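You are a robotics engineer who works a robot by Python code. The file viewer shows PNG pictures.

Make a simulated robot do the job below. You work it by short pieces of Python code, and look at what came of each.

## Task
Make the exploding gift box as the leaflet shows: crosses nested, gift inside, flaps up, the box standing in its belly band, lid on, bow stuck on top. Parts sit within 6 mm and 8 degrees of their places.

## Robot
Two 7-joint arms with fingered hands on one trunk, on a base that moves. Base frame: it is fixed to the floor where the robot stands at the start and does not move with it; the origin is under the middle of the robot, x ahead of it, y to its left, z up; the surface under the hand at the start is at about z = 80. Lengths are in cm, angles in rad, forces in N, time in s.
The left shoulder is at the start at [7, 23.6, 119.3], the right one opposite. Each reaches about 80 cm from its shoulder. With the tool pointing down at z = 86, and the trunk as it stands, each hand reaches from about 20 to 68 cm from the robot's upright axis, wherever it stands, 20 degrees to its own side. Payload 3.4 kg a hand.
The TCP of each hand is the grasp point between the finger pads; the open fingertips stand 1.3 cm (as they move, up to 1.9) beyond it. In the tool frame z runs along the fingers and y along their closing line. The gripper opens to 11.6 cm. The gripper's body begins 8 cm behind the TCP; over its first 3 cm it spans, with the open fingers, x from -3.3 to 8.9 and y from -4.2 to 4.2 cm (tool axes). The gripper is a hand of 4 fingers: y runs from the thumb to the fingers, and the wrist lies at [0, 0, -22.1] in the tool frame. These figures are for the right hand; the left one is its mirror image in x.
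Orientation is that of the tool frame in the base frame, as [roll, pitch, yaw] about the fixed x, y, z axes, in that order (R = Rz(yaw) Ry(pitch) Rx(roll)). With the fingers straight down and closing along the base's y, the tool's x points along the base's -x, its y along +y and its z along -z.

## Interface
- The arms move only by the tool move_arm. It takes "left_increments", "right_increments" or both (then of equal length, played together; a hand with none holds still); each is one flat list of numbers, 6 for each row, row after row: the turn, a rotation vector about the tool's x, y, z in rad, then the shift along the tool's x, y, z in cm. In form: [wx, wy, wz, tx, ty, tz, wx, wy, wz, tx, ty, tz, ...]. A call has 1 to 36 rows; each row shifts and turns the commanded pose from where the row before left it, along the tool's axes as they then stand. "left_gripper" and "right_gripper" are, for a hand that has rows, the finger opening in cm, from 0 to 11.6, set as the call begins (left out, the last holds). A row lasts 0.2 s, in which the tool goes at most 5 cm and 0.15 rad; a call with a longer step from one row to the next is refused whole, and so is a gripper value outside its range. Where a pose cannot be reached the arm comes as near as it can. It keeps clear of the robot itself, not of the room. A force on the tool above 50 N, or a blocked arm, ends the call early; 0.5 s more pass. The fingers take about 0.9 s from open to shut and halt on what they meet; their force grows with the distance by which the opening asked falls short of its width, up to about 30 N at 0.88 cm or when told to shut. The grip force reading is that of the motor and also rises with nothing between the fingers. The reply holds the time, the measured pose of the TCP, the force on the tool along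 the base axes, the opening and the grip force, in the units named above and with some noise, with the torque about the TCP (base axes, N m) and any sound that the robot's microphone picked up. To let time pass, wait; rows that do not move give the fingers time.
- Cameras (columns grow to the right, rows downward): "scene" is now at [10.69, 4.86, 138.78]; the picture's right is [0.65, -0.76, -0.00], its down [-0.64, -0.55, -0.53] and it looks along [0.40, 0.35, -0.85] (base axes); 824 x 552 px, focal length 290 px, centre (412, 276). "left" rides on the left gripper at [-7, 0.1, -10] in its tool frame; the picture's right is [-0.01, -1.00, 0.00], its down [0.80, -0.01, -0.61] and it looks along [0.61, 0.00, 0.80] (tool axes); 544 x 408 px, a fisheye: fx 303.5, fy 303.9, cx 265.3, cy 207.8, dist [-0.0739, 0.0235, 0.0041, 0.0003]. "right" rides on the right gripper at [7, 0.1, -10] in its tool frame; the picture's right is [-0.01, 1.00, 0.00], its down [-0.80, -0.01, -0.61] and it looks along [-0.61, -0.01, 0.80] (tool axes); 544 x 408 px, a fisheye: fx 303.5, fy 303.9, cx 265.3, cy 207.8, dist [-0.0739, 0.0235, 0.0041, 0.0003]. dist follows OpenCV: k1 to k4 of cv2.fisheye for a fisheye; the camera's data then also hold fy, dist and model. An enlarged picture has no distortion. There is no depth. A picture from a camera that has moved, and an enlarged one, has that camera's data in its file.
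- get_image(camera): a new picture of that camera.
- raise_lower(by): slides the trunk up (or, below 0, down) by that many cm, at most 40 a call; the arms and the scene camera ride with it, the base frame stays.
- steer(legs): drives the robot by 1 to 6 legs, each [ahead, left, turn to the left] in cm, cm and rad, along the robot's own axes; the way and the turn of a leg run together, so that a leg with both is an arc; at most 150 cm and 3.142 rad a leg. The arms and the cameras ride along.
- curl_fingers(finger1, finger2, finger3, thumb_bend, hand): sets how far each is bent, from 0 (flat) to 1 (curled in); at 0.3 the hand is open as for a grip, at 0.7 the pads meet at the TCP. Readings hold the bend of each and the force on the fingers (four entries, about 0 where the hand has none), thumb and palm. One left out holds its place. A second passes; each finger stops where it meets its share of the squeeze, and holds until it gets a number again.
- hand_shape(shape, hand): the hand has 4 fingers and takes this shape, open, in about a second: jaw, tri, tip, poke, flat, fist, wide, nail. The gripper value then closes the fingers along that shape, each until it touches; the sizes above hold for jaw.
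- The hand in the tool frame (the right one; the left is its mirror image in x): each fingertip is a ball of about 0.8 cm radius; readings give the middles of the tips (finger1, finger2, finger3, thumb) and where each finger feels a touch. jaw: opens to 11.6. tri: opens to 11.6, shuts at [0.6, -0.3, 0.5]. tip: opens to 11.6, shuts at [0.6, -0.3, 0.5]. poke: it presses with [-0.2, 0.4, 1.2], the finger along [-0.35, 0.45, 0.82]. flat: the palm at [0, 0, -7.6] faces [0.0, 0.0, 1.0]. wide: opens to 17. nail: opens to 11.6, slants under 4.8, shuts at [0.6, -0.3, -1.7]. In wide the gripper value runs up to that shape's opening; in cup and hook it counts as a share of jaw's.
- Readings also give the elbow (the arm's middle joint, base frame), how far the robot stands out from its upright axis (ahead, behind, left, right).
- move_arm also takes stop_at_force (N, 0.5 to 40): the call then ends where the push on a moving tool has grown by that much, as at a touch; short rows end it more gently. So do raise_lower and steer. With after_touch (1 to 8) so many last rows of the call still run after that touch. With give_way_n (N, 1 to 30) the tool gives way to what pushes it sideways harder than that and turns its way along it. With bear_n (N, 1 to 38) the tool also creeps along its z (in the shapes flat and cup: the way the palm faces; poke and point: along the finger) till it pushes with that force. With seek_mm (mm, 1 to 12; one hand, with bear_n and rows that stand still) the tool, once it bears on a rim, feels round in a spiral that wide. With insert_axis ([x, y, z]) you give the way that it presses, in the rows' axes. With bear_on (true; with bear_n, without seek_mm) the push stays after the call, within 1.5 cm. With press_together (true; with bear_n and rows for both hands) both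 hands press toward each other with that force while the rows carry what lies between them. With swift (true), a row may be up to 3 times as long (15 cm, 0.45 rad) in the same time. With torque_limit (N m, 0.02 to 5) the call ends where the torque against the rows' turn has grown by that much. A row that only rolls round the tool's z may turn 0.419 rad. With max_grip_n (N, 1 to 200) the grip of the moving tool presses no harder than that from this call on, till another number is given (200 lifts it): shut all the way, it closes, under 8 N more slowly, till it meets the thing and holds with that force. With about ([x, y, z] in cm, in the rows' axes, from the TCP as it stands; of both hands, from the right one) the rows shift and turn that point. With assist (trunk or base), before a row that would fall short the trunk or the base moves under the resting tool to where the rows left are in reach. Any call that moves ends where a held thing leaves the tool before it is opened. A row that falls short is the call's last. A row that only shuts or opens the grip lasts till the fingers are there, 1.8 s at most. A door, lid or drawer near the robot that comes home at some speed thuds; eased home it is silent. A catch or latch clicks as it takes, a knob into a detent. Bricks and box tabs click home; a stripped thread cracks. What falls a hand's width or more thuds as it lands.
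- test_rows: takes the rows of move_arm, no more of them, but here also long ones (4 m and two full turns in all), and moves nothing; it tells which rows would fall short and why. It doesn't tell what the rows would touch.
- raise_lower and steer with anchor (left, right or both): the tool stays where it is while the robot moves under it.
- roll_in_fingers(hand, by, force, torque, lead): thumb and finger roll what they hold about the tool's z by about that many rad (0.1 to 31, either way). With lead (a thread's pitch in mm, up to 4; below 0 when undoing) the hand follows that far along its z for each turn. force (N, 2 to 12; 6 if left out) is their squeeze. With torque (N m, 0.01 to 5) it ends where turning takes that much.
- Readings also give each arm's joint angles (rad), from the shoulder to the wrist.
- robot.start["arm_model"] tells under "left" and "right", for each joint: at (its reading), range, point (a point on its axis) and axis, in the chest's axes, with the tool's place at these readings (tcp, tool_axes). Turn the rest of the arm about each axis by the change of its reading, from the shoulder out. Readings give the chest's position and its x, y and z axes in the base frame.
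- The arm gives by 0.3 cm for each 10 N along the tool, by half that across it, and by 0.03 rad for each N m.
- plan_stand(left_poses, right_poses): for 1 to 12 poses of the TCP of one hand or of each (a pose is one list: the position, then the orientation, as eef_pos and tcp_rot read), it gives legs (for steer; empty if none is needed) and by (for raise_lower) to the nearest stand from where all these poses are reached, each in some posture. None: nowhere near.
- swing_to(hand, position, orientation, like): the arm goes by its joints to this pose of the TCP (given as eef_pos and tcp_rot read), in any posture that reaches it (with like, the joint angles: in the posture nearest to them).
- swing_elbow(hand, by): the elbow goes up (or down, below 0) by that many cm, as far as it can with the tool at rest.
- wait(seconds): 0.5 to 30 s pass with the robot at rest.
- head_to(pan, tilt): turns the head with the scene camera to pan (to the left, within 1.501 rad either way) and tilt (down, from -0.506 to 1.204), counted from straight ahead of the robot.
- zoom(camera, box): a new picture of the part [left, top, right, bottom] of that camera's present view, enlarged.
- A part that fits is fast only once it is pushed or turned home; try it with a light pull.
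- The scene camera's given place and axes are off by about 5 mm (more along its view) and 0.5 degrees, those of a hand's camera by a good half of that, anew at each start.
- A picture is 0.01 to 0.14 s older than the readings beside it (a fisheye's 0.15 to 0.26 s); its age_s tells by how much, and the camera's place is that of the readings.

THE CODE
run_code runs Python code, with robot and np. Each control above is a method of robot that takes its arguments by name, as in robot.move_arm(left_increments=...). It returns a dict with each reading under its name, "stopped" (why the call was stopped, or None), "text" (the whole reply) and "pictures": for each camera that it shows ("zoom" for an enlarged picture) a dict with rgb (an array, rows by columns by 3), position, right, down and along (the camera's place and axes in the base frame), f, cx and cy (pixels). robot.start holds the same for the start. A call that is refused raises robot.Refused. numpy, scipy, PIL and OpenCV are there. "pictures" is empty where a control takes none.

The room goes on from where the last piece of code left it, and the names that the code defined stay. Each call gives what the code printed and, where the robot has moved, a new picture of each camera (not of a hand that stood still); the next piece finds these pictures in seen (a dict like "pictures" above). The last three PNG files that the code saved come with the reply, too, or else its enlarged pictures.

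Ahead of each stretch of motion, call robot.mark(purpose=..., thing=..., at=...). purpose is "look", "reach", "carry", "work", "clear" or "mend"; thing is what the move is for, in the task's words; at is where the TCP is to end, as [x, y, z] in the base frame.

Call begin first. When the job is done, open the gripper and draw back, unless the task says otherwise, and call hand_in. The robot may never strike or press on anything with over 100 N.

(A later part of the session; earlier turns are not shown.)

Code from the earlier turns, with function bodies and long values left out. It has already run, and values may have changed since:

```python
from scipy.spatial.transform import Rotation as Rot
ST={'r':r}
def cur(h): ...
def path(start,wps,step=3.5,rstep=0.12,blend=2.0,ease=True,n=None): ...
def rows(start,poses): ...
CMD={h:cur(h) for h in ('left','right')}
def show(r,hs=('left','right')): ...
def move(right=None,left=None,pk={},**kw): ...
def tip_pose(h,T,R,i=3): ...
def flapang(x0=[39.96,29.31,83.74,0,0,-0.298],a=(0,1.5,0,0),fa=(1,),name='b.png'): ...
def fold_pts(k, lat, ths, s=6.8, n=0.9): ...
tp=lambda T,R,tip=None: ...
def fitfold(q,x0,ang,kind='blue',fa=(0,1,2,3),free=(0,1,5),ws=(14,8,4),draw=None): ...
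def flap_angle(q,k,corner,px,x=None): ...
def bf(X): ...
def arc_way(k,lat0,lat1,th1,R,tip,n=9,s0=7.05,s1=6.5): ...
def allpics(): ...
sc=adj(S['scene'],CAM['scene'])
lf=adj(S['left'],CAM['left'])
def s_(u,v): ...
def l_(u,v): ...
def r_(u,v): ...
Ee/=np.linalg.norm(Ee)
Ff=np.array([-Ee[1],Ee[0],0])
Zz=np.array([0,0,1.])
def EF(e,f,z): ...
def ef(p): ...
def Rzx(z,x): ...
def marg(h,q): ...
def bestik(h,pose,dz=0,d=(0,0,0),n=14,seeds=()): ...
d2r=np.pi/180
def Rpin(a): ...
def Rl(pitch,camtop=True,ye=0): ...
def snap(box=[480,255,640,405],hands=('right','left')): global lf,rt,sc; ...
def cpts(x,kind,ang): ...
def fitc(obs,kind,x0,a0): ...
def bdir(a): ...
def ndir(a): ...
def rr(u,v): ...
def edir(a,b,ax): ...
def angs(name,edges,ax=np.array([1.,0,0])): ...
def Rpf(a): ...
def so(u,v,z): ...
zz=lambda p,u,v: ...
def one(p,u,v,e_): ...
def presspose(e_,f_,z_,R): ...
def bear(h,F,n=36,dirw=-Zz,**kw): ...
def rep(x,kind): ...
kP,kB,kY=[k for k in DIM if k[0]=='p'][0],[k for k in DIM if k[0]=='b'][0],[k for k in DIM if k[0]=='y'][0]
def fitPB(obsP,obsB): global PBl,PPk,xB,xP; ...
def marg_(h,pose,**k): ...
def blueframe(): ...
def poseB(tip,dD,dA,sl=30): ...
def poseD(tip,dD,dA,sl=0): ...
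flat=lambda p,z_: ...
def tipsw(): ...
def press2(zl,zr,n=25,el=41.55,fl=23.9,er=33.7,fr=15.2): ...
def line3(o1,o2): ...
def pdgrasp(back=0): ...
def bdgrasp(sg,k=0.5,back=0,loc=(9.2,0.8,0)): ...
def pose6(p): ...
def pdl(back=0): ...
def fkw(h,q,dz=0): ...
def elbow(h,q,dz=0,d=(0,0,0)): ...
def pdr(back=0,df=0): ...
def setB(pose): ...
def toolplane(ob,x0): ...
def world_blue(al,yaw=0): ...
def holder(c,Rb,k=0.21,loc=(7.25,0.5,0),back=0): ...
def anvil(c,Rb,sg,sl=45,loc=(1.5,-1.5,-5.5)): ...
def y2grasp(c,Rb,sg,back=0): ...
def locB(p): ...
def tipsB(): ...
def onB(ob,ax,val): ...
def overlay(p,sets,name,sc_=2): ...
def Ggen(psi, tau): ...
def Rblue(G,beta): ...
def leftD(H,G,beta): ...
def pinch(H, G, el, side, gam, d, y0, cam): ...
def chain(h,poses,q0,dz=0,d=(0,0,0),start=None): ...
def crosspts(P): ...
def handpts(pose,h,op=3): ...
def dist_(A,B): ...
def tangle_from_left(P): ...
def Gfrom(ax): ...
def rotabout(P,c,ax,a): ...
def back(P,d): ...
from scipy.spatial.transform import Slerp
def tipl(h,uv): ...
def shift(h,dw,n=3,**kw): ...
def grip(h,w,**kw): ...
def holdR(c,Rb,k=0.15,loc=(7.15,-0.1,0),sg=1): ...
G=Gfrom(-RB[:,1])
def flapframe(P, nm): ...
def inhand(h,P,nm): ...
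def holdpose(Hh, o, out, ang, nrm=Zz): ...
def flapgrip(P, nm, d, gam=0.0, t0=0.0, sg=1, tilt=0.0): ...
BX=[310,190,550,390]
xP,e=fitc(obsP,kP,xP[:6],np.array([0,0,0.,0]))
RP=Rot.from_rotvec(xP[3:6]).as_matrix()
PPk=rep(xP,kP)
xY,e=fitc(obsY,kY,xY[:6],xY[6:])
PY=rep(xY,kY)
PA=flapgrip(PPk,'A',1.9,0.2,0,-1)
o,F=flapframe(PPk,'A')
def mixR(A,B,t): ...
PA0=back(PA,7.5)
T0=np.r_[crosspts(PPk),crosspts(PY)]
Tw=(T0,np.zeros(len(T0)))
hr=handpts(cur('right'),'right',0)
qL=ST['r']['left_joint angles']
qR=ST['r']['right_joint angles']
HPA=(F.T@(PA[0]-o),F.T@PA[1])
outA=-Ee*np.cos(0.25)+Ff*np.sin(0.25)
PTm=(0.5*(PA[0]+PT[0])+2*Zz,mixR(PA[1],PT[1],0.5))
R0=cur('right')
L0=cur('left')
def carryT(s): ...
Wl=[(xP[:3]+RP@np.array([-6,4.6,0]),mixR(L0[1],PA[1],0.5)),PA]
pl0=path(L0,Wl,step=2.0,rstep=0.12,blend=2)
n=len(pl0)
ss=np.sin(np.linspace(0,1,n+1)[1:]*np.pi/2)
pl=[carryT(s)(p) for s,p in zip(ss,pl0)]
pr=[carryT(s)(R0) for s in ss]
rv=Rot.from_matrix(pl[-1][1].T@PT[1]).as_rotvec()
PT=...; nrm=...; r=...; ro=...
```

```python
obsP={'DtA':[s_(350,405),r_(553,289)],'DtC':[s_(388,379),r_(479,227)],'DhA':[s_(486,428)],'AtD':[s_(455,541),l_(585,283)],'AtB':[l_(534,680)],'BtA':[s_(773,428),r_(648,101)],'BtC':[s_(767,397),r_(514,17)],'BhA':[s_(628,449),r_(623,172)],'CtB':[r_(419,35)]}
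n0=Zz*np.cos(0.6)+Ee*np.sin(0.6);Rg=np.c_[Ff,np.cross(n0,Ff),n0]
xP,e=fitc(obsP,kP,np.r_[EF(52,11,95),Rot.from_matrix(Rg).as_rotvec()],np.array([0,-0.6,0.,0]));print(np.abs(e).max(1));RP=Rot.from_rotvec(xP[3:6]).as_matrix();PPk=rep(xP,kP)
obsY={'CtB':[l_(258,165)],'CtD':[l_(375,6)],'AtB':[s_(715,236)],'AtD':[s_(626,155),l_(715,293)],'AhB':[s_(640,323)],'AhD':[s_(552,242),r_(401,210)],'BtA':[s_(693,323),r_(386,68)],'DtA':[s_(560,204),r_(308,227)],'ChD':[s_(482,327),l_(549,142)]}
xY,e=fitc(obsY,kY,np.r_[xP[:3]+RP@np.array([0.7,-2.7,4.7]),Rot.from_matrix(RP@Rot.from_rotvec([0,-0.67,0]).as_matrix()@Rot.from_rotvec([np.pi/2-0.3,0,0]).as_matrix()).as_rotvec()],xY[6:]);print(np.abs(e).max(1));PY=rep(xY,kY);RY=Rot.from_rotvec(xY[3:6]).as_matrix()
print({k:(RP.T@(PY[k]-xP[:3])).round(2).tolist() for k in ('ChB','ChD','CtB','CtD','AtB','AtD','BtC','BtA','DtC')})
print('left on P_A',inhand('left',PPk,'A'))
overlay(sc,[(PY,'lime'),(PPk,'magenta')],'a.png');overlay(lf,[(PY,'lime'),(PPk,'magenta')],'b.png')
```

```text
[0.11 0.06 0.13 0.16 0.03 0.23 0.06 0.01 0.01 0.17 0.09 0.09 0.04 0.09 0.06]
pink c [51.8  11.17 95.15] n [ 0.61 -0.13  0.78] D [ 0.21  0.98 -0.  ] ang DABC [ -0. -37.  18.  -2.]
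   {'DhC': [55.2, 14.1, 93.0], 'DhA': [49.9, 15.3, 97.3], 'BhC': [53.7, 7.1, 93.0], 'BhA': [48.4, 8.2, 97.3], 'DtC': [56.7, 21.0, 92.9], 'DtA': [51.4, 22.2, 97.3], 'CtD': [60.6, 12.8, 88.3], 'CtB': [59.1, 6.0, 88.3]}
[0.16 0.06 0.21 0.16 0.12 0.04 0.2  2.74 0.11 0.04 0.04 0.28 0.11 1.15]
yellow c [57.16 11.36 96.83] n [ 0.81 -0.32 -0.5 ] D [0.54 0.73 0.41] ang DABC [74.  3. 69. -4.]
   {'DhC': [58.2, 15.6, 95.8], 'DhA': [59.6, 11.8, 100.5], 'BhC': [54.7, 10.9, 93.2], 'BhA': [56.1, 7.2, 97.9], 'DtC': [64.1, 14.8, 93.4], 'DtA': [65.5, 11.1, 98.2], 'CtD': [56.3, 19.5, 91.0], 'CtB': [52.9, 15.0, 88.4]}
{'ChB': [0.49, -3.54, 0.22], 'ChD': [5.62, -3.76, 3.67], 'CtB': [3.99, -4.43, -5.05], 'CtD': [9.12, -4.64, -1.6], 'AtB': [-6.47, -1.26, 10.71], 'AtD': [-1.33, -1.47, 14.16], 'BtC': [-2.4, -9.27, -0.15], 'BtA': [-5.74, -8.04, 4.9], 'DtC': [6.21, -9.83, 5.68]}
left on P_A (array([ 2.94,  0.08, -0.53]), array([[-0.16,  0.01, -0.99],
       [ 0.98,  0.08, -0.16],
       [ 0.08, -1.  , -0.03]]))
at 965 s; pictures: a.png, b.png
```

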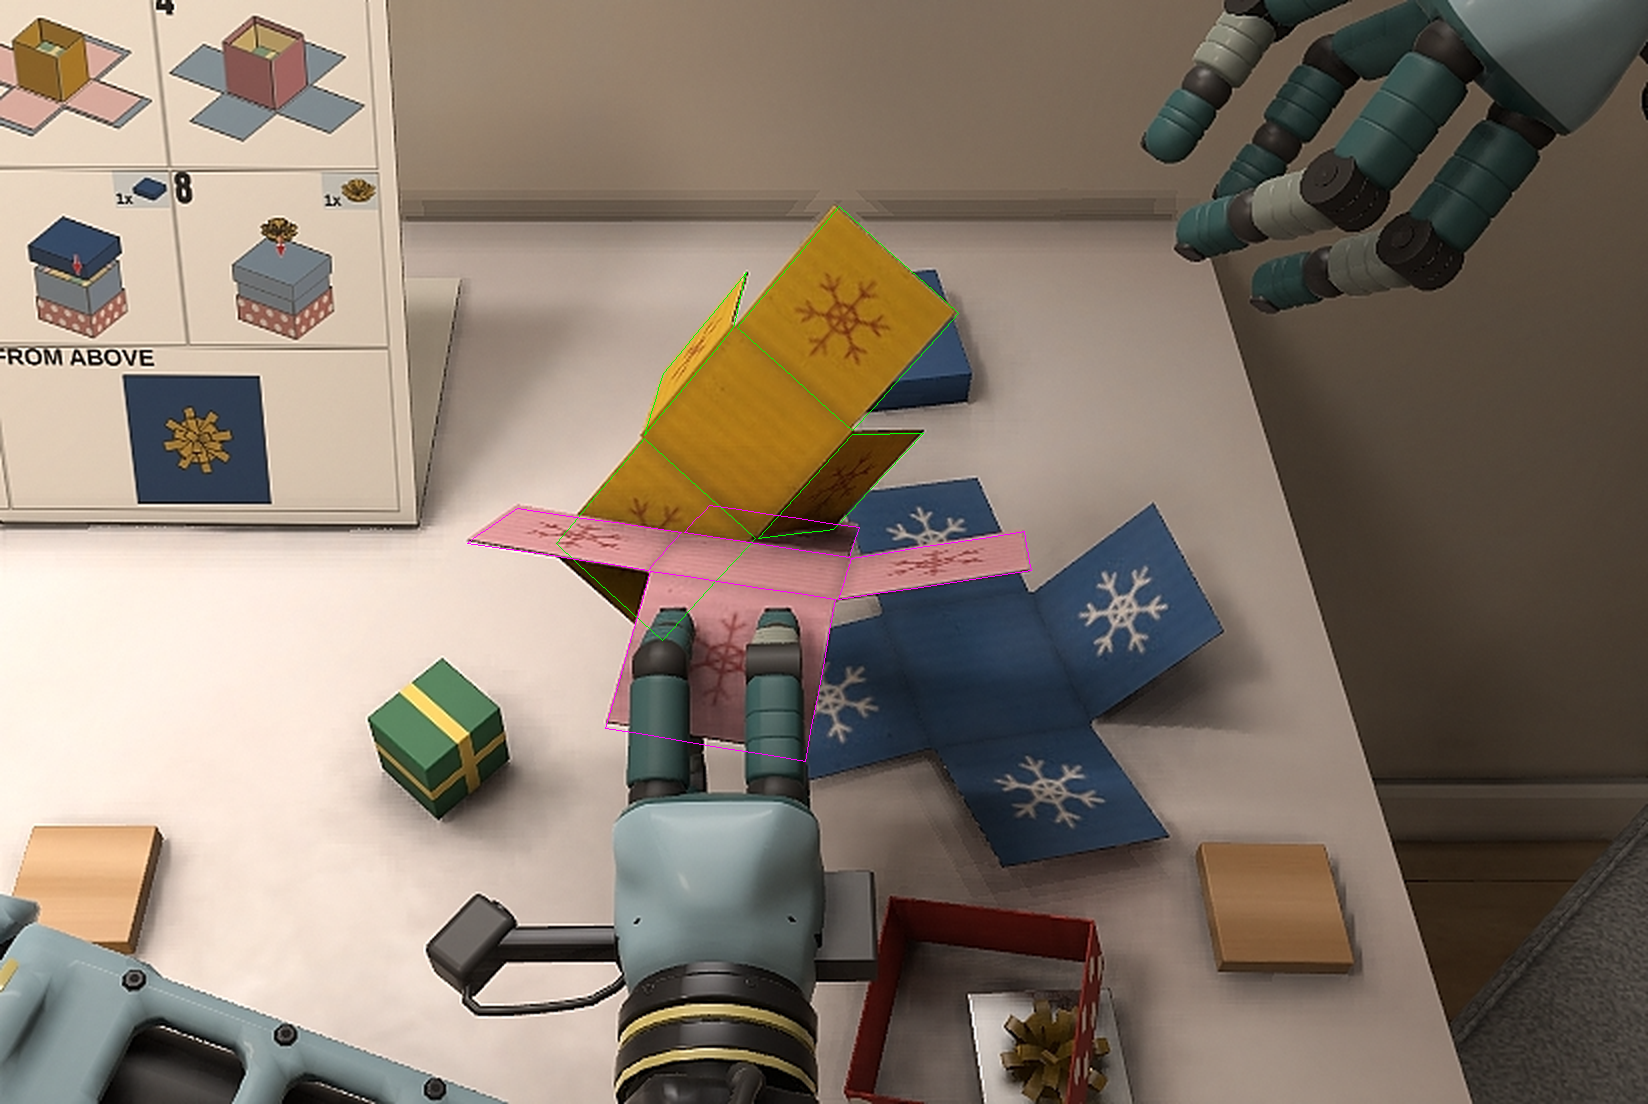

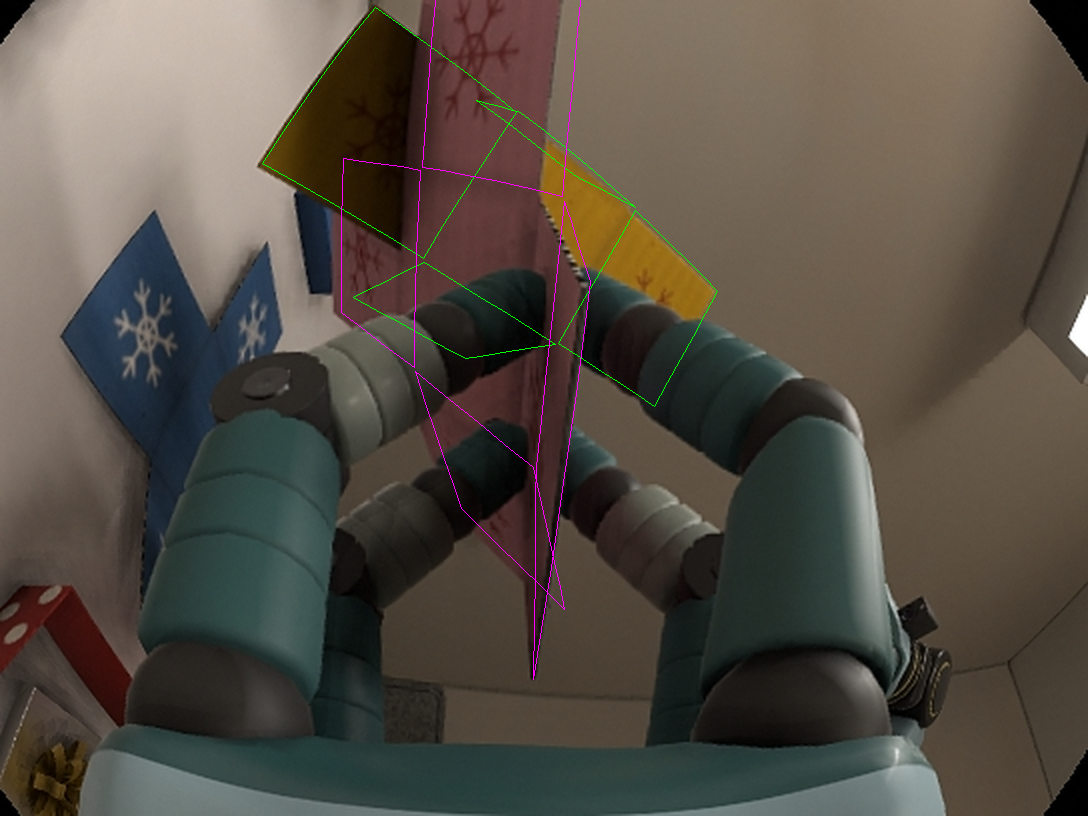

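```python
qL=ST['r']['left_joint angles'];qR=ST['r']['right_joint angles']
o,F=flapframe(PY,'A');print('t',(RP.T@F[:,1]).round(2))
for dsh in (np.zeros(3),-3*Ee+3*Ff):
  for gam,tilt in ((0,0),(0,0.25),(0.25,0.25)):
    sg=1 if np.linalg.norm(Rot.from_matrix(cur('right')[1].T@flapgrip(PY,'A',3.2,gam,0,1,tilt)[1]).as_rotvec())<1.6 else -1
    Pa=flapgrip(PY,'A',3.2,gam,0,sg,tilt);Pa=(Pa[0]+dsh,Pa[1]);piv=xP[:3]+RP@np.array([0.6,-3.6,0.1])+dsh
    arc=[rotabout(Pa,piv,RP[:,1],-a*d2r) for a in (28,56)]
    print(ef(dsh).round(),gam,tilt,sg,ef(Pa[1][:,2]).round(2),(RP.T@(arc[-1][0]-xP[:3]-dsh)).round(1));print(*chain('right',[back(Pa,6),Pa]+arc,qR,start=cur('right')),sep='\n')
  print('L',chain('left',[(cur('left')[0]+dsh,cur('left')[1])],qL,start=cur('left')))
```

```text
t [-0.83  0.03 -0.56]
[0. 0. 0.] 0 0 -1 [-0.27  0.61 -0.74] [-9.  -1.9  3.2]
(0.16, 1.7, [1.5, 0.06, -1.1, 0.2, 1.81, -1.76, -2.46])
(0.16, 0.8, [1.42, -0.0, -1.11, 0.2, 1.8, -1.68, -2.46])
(0.73, 0.0, [0.93, 0.56, -0.87, 1.11, 2.01, -1.28, -2.23])
(0.51, 0.0, [0.4, 0.65, -0.56, 1.39, 2.26, -0.94, -2.49])
[0. 0. 0.] 0 0.25 -1 [-0.06  0.52 -0.85] [-9.  -1.9  3.2]
(0.39, 0.0, [1.34, 0.33, -1.0, 0.9, 1.6, -1.62, -2.08])
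(0.5, 0.0, [1.26, 0.27, -1.03, 0.9, 1.57, -1.51, -2.08])
(0.9, 0.0, [0.83, 0.66, -0.81, 1.44, 1.69, -1.1, -1.93])
(0.83, 0.0, [0.29, 0.74, -0.53, 1.68, 1.9, -0.65, -2.12])
[0. 0. 0.] 0.25 0.25 -1 [ 0.08  0.68 -0.73] [-9.  -1.9  3.2]
(0.61, 0.0, [1.14, 0.54, -0.89, 1.23, 1.68, -1.4, -1.97])
(0.71, 0.0, [1.1, 0.44, -0.94, 1.17, 1.62, -1.3, -1.99])
(0.95, 0.0, [0.64, 0.71, -0.71, 1.56, 1.76, -0.85, -1.97])
(0.67, 0.0, [0.08, 0.58, -0.36, 1.7, 2.0, -0.54, -2.33])
L [(0.3, 0.0, [0.9, 0.32, -1.87, 1.87, -0.7, -1.71, -1.26])]
[-3.  3.  0.] 0 0 -1 [-0.27  0.61 -0.74] [-9.  -1.9  3.2]
(0.3, 0.0, [1.43, 0.17, -1.15, 0.52, 1.89, -1.71, -2.27])
(0.43, 0.0, [1.32, 0.18, -1.17, 0.69, 1.87, -1.58, -2.2])
(0.83, 0.0, [0.89, 0.64, -0.95, 1.33, 2.03, -1.14, -2.14])
(0.51, 0.0, [0.34, 0.71, -0.64, 1.56, 2.29, -0.8, -2.49])
[-3.  3.  0.] 0 0.25 -1 [-0.06  0.52 -0.85] [-9.  -1.9  3.2]
(0.43, 0.0, [1.29, 0.38, -1.0, 1.14, 1.6, -1.58, -1.91])
(0.53, 0.0, [1.21, 0.32, -1.05, 1.12, 1.55, -1.47, -1.92])
(0.9, 0.0, [0.79, 0.69, -0.84, 1.61, 1.63, -1.03, -1.8])
(0.69, 0.0, [0.24, 0.78, -0.59, 1.82, 1.81, -0.53, -2.01])
[-3.  3.  0.] 0.25 0.25 -1 [ 0.08  0.68 -0.73] [-9.  -1.9  3.2]
(0.66, 0.0, [1.09, 0.57, -0.9, 1.42, 1.64, -1.35, -1.83])
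(0.76, 0.0, [1.05, 0.47, -0.97, 1.35, 1.58, -1.25, -1.85])
(0.79, 0.0, [0.59, 0.75, -0.76, 1.72, 1.66, -0.76, -1.83])
(0.68, 0.0, [-0.0, 0.59, -0.41, 1.83, 1.92, -0.44, -2.27])
L [(0.3, 0.0, [0.78, 0.44, -1.83, 2.0, -0.85, -1.71, -1.32])]
at 965 s; pictures: none, as the robot has not moved
```

```python
Pa=flapgrip(PY,'A',3.0,0.05,0,-1,0.2);Pa00=flapgrip(PY,'A',3.0,0.05,0,-1,0.05);Pa0=(Pa[0]-6*Pa00[1][:,2],Pa[1]);piv=xP[:3]+RP@np.array([0.5,-3.6,0.15])
robot.mark(purpose='mend',thing='yellow cross flap',at=list(map(float,Pa[0])))
r=move(right=[Pa0,Pa],pk=dict(step=2.6,blend=1.0),right_gripper=3.4)
r=grip('right',0,max_grip_n=24)
if min(r['right_finger forces'][:3])>3:
    arc=[]
    for s in np.linspace(0,1,7)[1:]:
        P=rotabout((Pa[0],mixR(Pa[1],Pa00[1],s)),piv,RP[:,1],-s*55*d2r);arc.append((P[0]+s*(RP@np.array([0.2,-1.3,0])),P[1]))
    robot.mark(purpose='mend',thing='linked crosses',at=list(map(float,arc[-1][0])))
    r=move(right=arc,pk=dict(n=36,ease=False,blend=0.1),stop_at_force=20);print(r['left_force'],r['left_torque'],r['left_finger forces'])
S=snap(BX)
```

```text
t 967.6 stopped None
right pos [53.03, 26.05, 101.39] rot [2.708, 0.46, -1.912] F [0.3, 0.6, 0.3] T [0.01, 0.02, -0.01] w 3.36 gf 0.1 ff [0.0, 0.0, 0.1, 0.0, 0.0, 0.1]
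   tips [[1.99, 2.54, 0.38], [-1.86, 2.47, 0.57], [-1.94, -2.46, 0.41], [1.85, -2.49, 0.46]] q [1.222, 0.288, -0.979, 0.911, 1.592, -1.513, -2.098] elbow [34.87, -5.08, 116.18]
  + left_touch : [[-1.8, -0.54, 0.19], [1.85, -0.29, 0.41], [1.77, -0.31, 0.34], [-1.84, -0.54, 0.25]]
  + right joints allow a turn about the tool's z of : [5.061, -0.873]
right w 0.03 [19.0, 22.5, 22.4, 0.1, 19.0, 0.0] F [0.4, 0.2, 0.0] None
t 979.5 stopped None
right pos [50.94, 19.12, 95.75] rot [1.774, 0.866, -3.048] F [0.3, -1.3, -0.3] T [-0.35, -0.02, 0.29] w 0.06 gf 24.2 ff [19.3, 22.8, 22.0, 0.0, 20.4, 0.0]
   tips [[1.9, 0.51, 0.24], [-1.89, 0.71, 0.4], [-1.85, -0.42, 0.34], [1.82, -0.54, 0.34]] q [0.346, 0.574, -0.449, 1.393, 2.105, -0.941, -2.424] elbow [23.19, -17.68, 102.67]
  + left_touch : [[-1.88, -0.57, 0.1], [1.99, 0.18, 0.27], [1.84, -0.02, 0.35], [-1.98, -0.74, 0.39]]
  + right_touch : [[1.83, 0.13, 0.22], [-1.85, 0.27, 0.35], [-1.75, 0.06, 0.4], [1.88, 0.08, 0.25]]
  + right joints allow a turn about the tool's z of : [5.76, -0.524]
[-0.6, 0.5, 0.0] [0.4, 0.03, -0.18] [19.8, 28.2, 22.1, 0.0, 25.6, 0.1]
at 981 s; pictures: scene, right, scene.png, right.png, left.png
```

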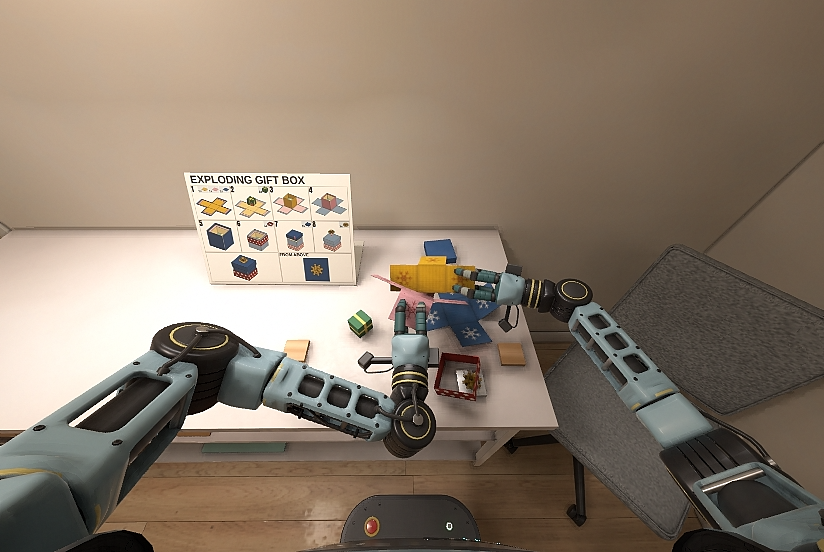

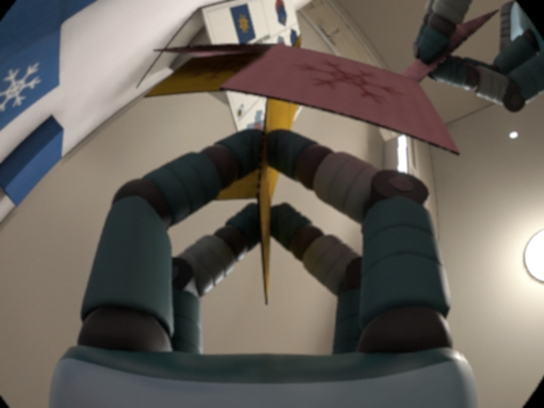

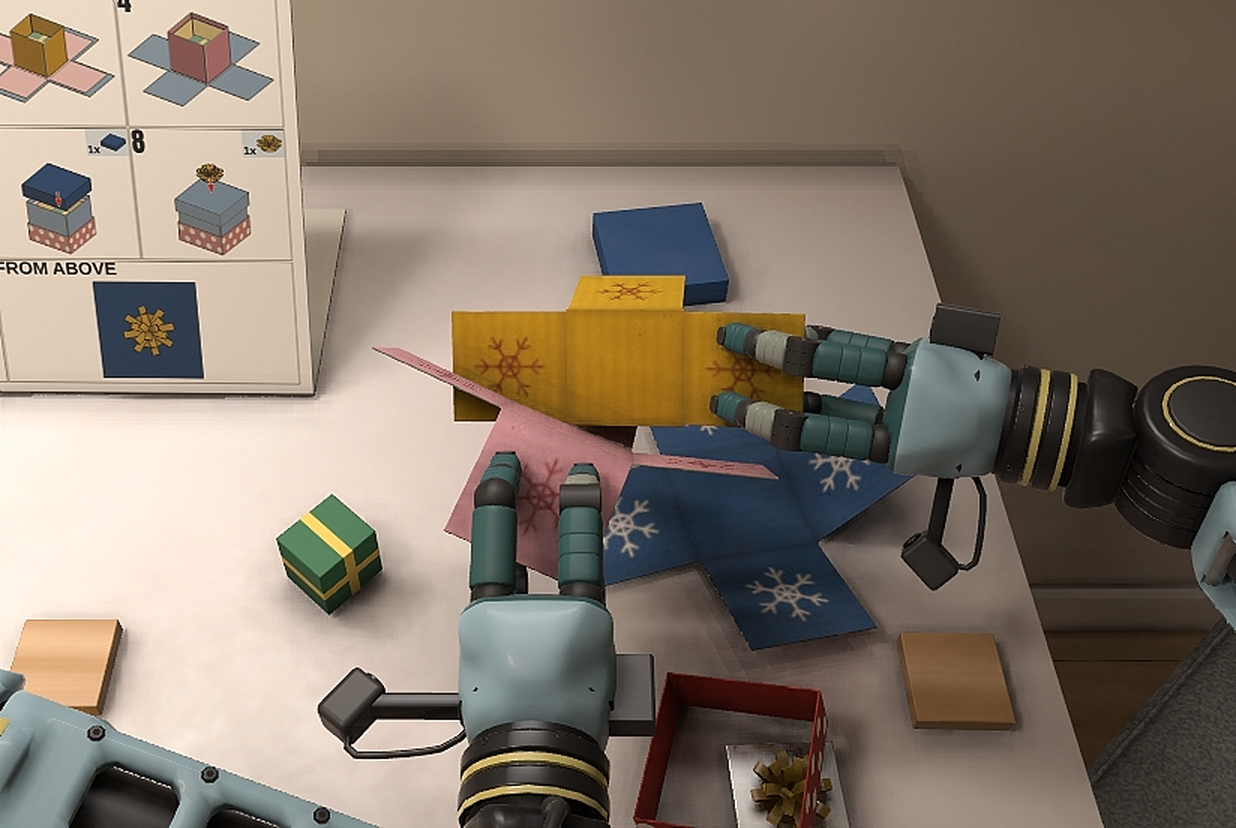

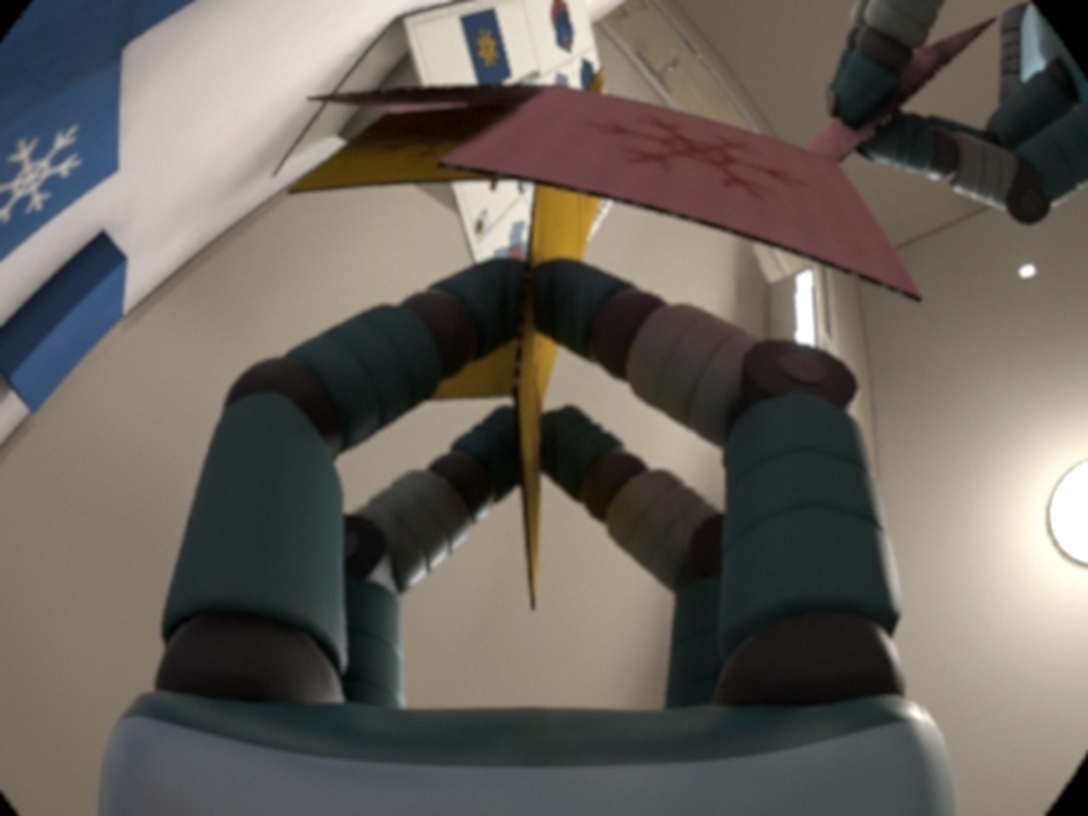

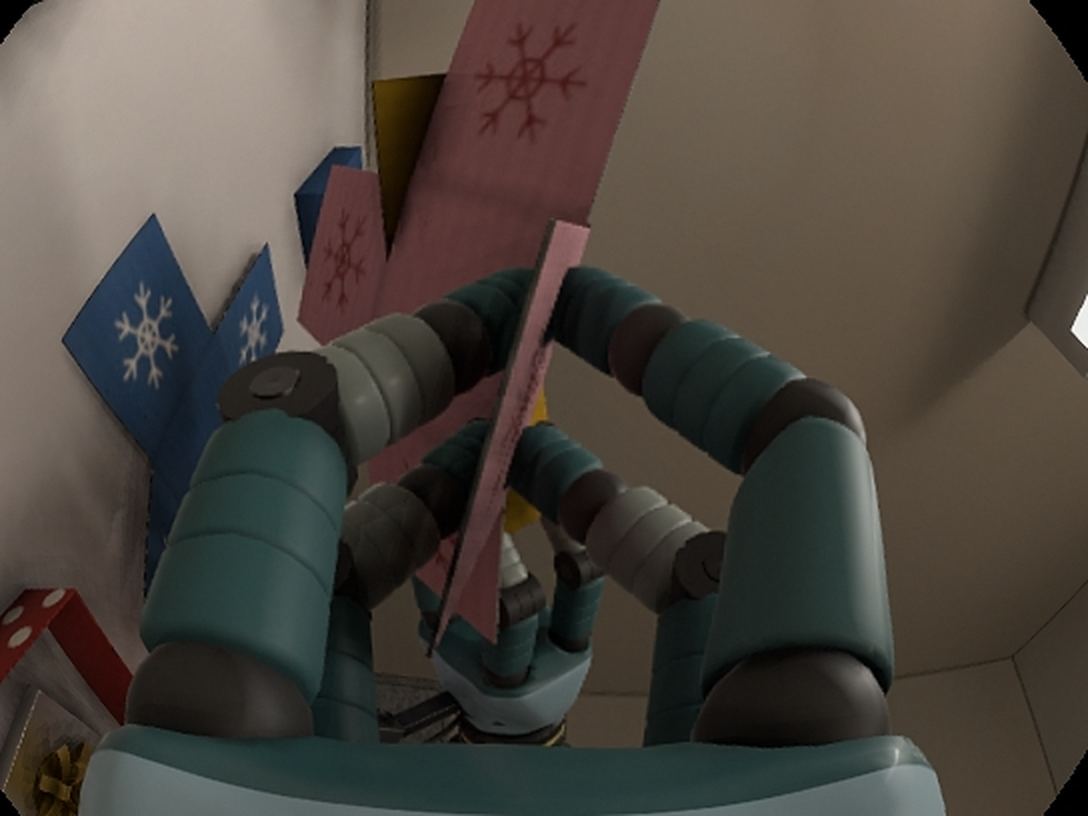

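```python
R0=CMD['right'];L0=CMD['left'];n=22
pr=[];pl=[]
for i in range(1,n+1):
    s=i/n;up=5*Zz*min(1,s*2)
    P=rotabout(R0,piv+RP@np.array([0.2,0,0]),RP[:,1],-s*24*d2r);pr.append((P[0]+up+s*0.4*RP[:,0],P[1]));pl.append((L0[0]+up,L0[1]))
robot.mark(purpose='mend',thing='linked crosses',at=list(map(float,pr[-1][0])))
r=robot.move_arm(left_increments=rows(L0,pl),right_increments=rows(R0,pr),stop_at_force=18);ST['r']=r;show(r,('left','right'));CMD['left']=cur('left');CMD['right']=cur('right')
S=snap(BX)
```

```text
t 986.0 stopped None
left pos [39.75, 26.77, 101.87] rot [-1.617, -0.057, -1.297] F [0.4, 2.8, -0.1] T [0.62, 0.05, -0.18] w 0.78 gf 25.3 ff [17.2, 31.9, 21.1, 0.0, 27.6, 0.0]
   tips [[-1.97, -0.2, 0.18], [1.91, 0.64, 0.4], [1.87, -0.39, 0.35], [-1.79, -1.34, 0.29]] q [1.07, 0.319, -1.906, 2.014, -0.564, -1.798, -1.304] elbow [15.31, 50.18, 110.58]
right pos [48.53, 18.5, 97.66] rot [1.324, 0.766, 2.645] F [0.1, -3.5, 0.1] T [-0.52, 0.01, 0.44] w 0.03 gf 23.8 ff [18.8, 23.6, 22.7, 0.0, 20.0, 0.0]
   tips [[1.93, 0.55, 0.2], [-1.89, 0.71, 0.4], [-1.85, -0.42, 0.34], [1.82, -0.54, 0.34]] q [0.009, 0.393, -0.229, 1.576, 2.29, -0.771, -2.653] elbow [14.51, -15.87, 99.11]
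  + left_touch : [[-1.7, -0.67, 0.15], [2.06, 0.23, 0.26], [1.66, 0.01, 0.4], [-1.89, -0.87, 0.39]]
  + right_touch : [[1.86, 0.01, 0.27], [-1.87, 0.23, 0.41], [-1.83, 0.07, 0.47], [1.94, 0.01, 0.31]]
  + left joints allow a turn about the tool's z of : [2.618, -4.887]
  + right joints allow a turn about the tool's z of : [5.934, -0.524]
at 987 s; pictures: scene, right, left, scene.png, right.png, left.png
```

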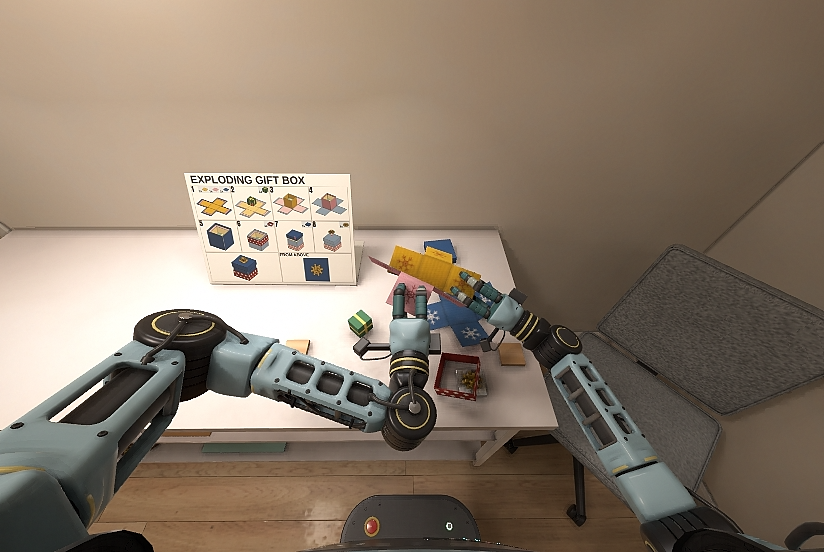

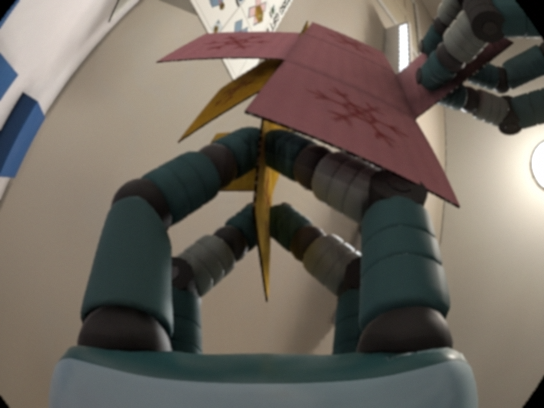

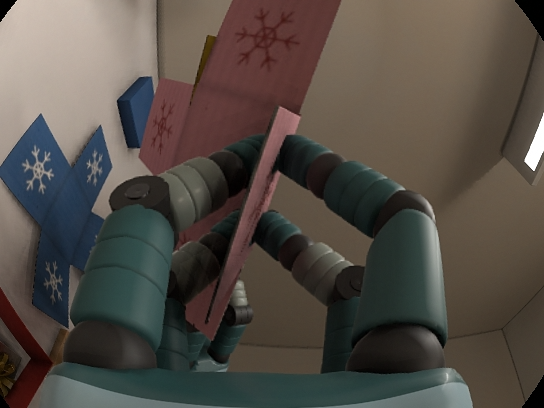

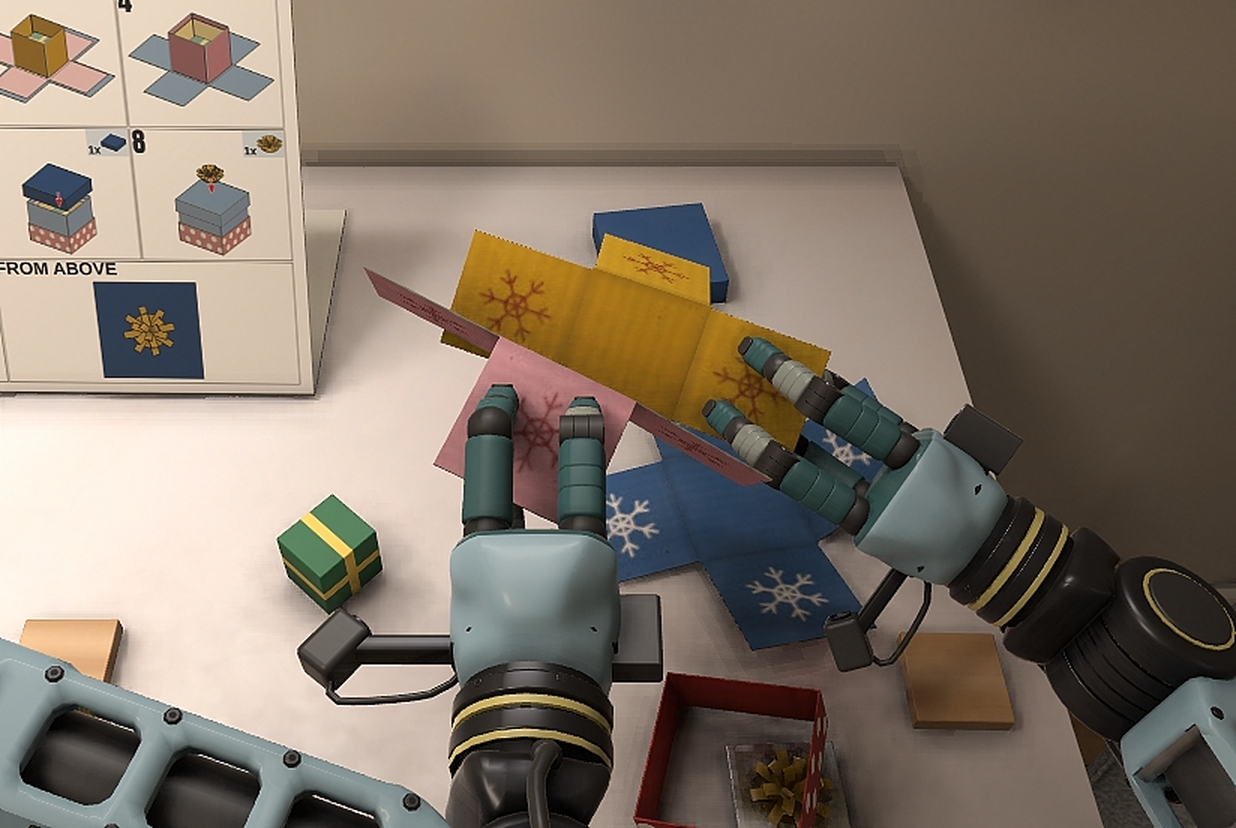

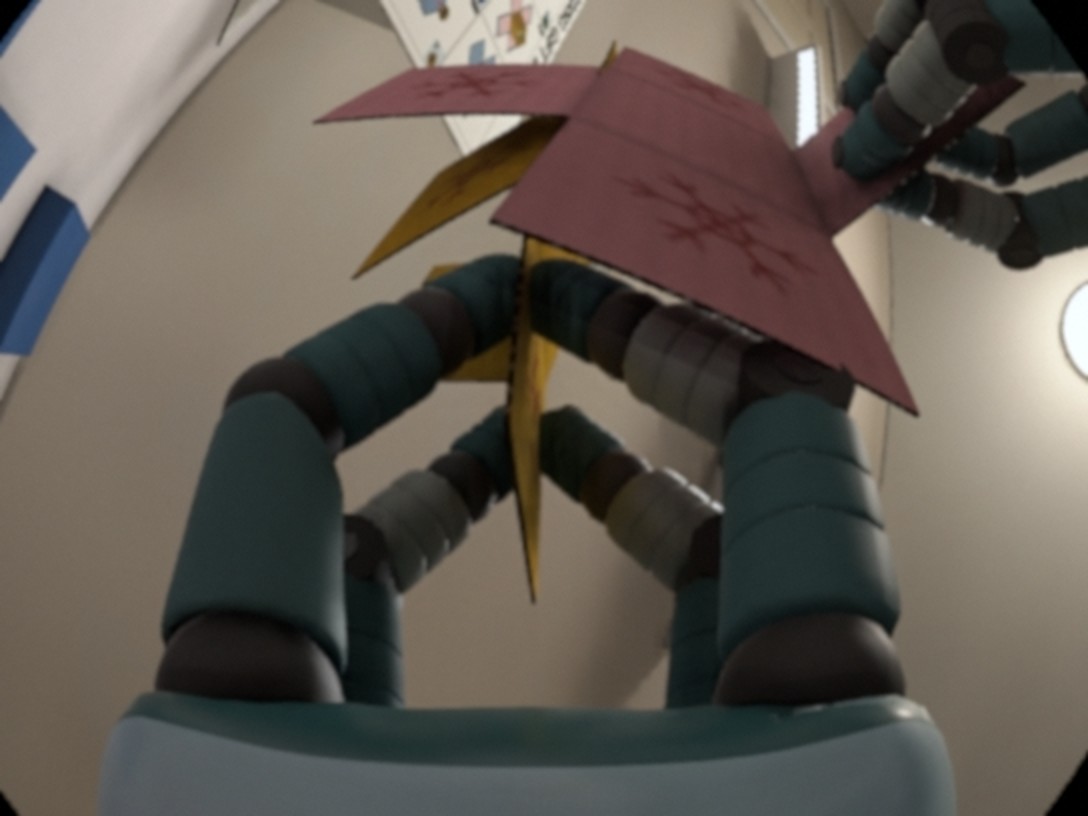

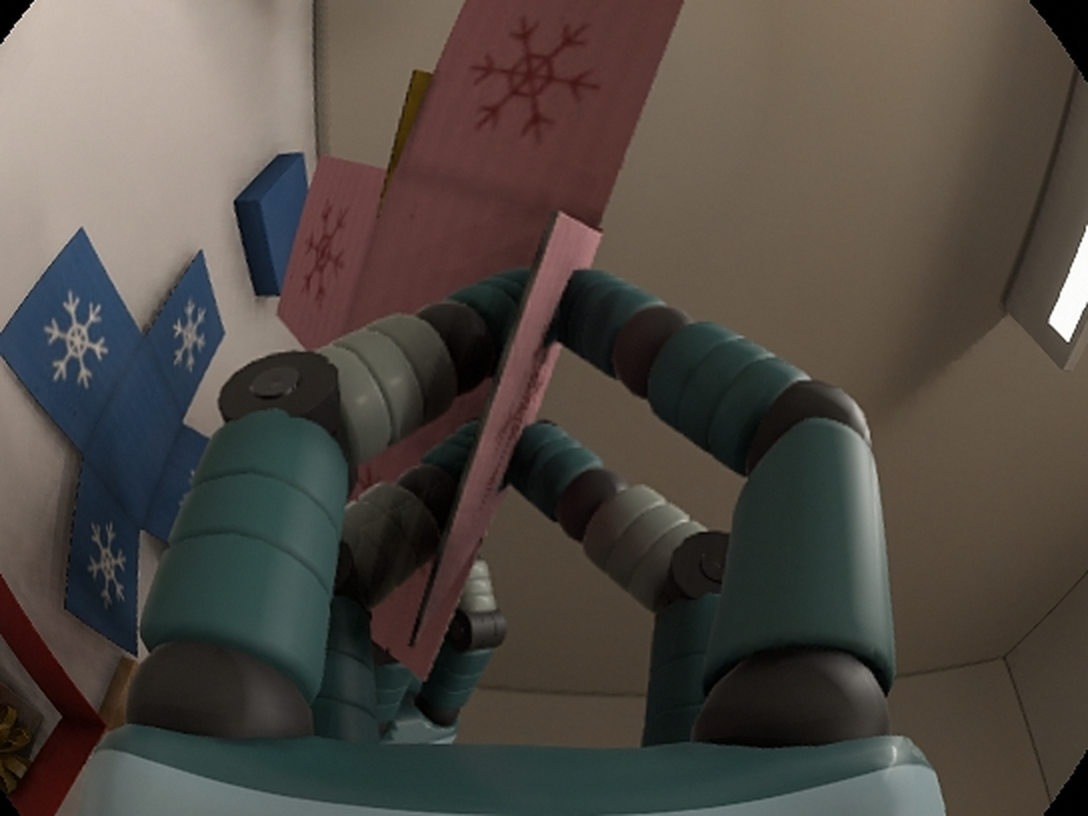

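```python
r=robot.wait(seconds=1.0);ST['r']=r;print(r['left_torque'],r['right_torque'],r['left_force'],r['left_finger forces'])
S=snap(BX)
```

```text
[0.43, 0.02, 0.03] [-0.29, 0.01, 0.27] [0.4, 4.5, 0.0] [19.5, 29.4, 21.0, 0.1, 27.7, 0.0]
at 989 s; pictures: scene, scene.png, right.png, left.png
```

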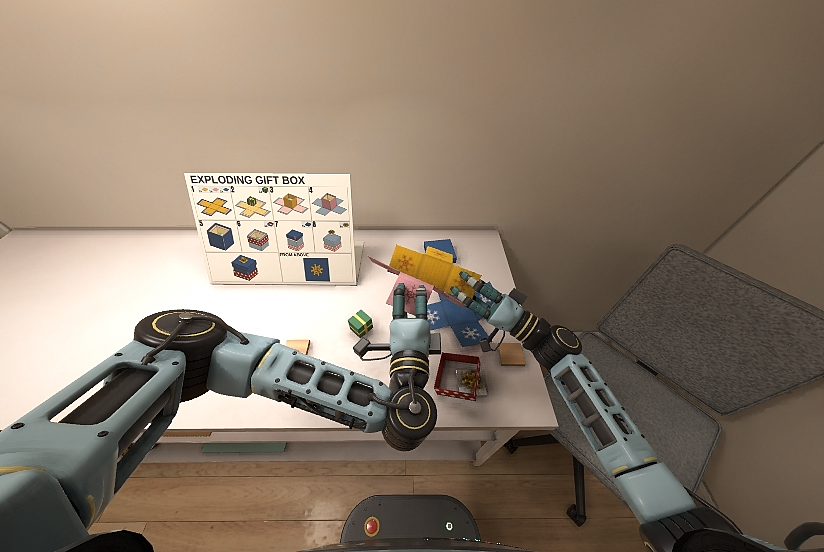

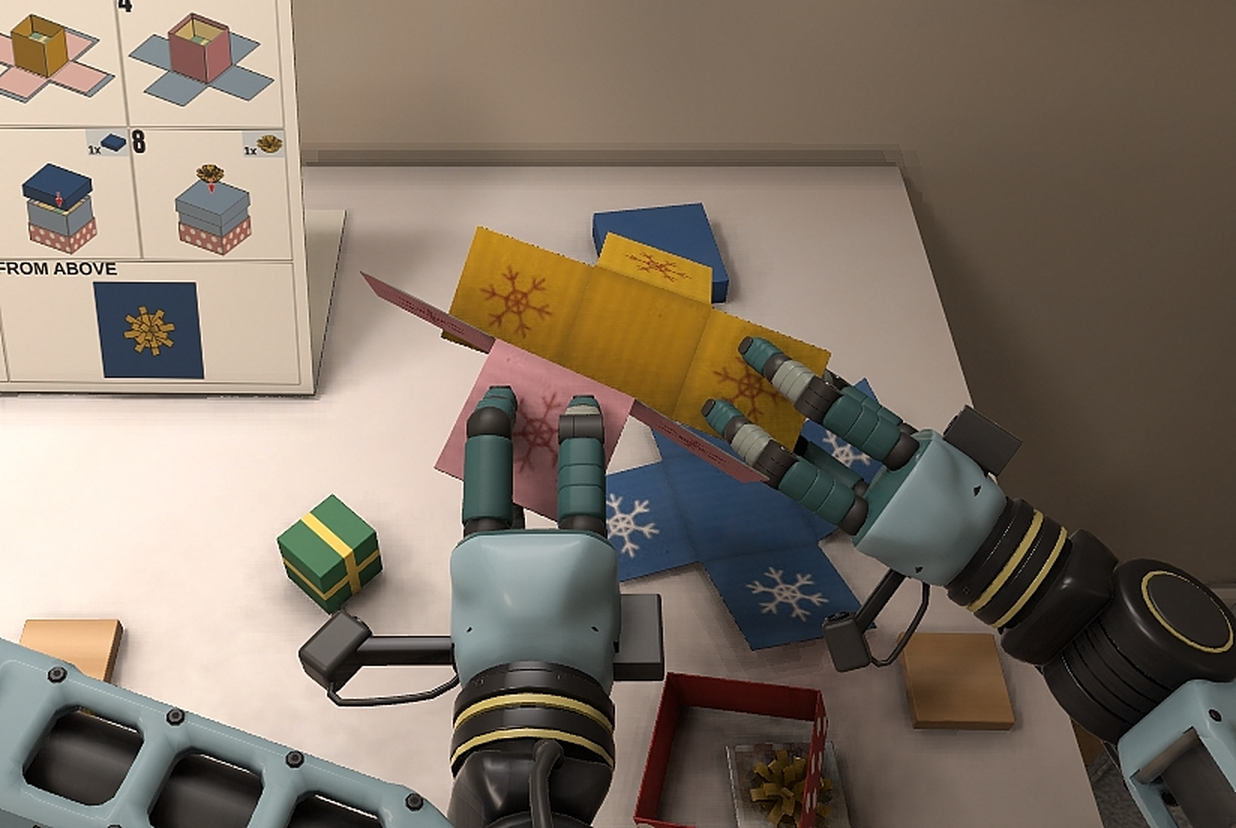

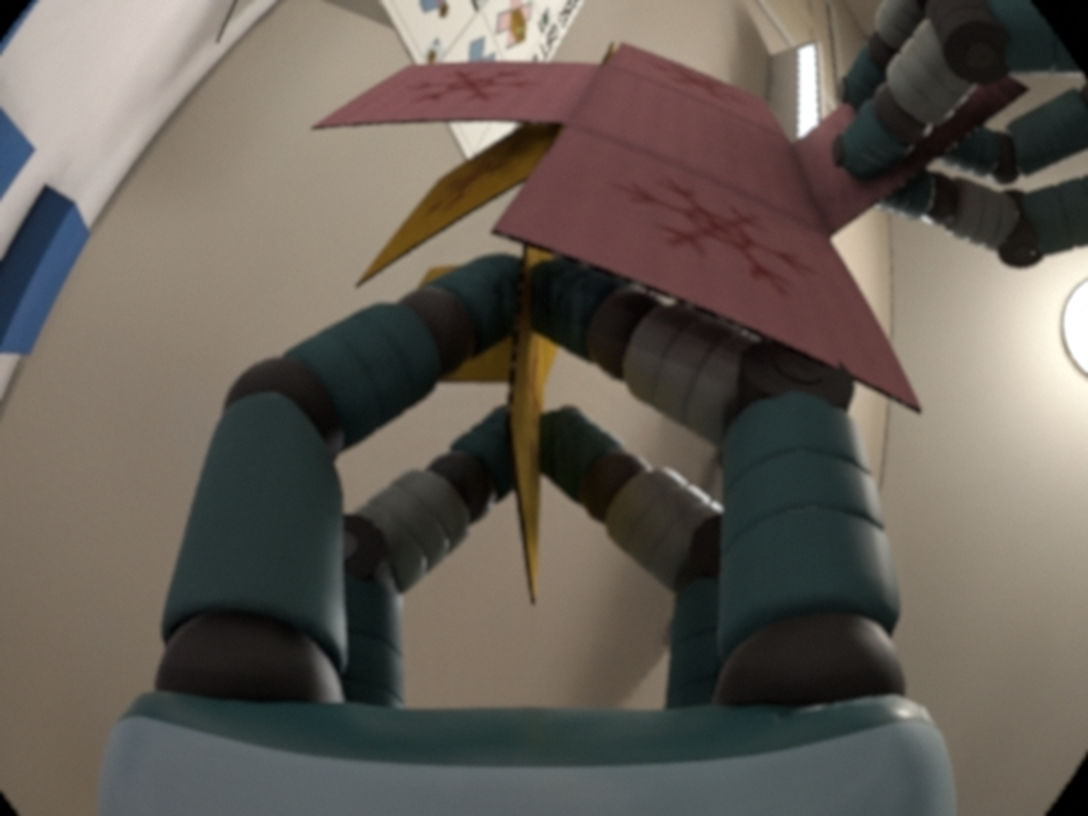

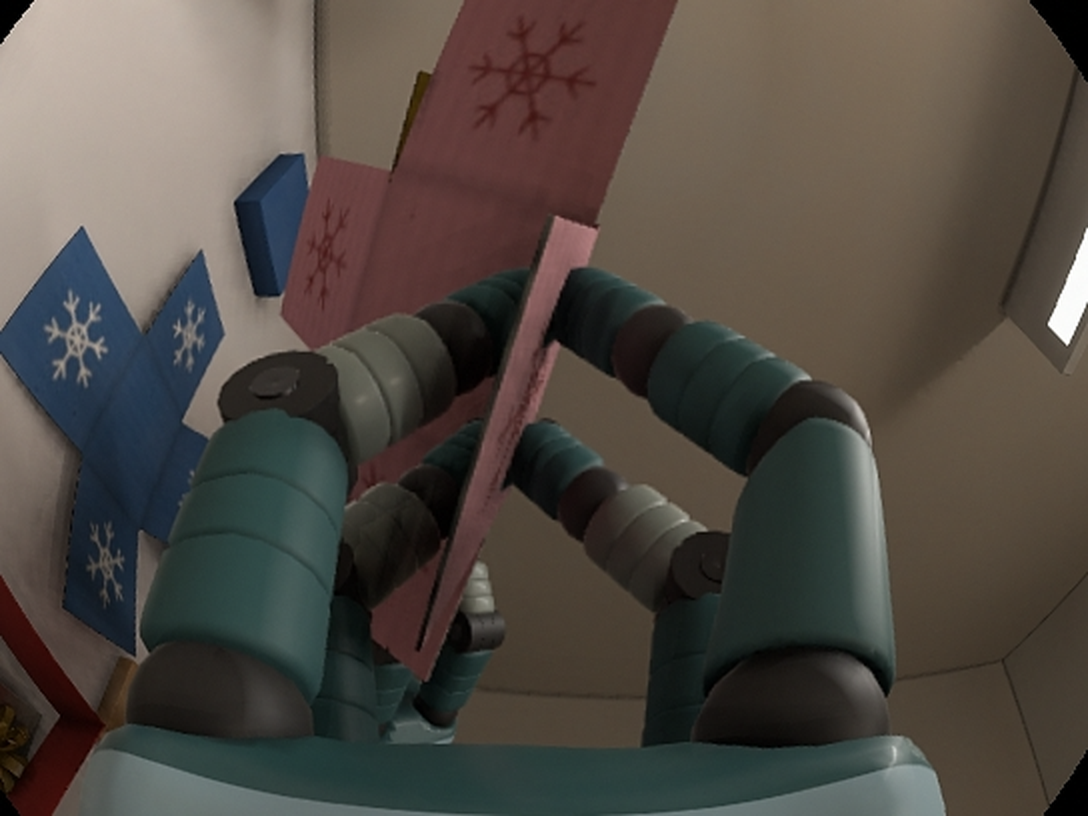

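```python
R0=CMD['right'];pv=piv+5*Zz
pr=[rotabout(R0,pv,RP[:,1],-min(1,i/5)*7*d2r) for i in range(1,19)]
r=robot.move_arm(right_increments=rows(R0,pr));ST['r']=r;CMD['right']=pr[-1];print(r['left_torque'],r['right_torque'],r['left_force'],r['left_finger forces'])
S=snap(BX)
```

```text
[0.01, -0.03, -0.02] [0.02, 0.0, 0.01] [-0.4, -0.5, 0.3] [22.6, 23.5, 24.4, 0.1, 21.5, 0.0]
at 994 s; pictures: scene, right, scene.png, right.png, left.png
```

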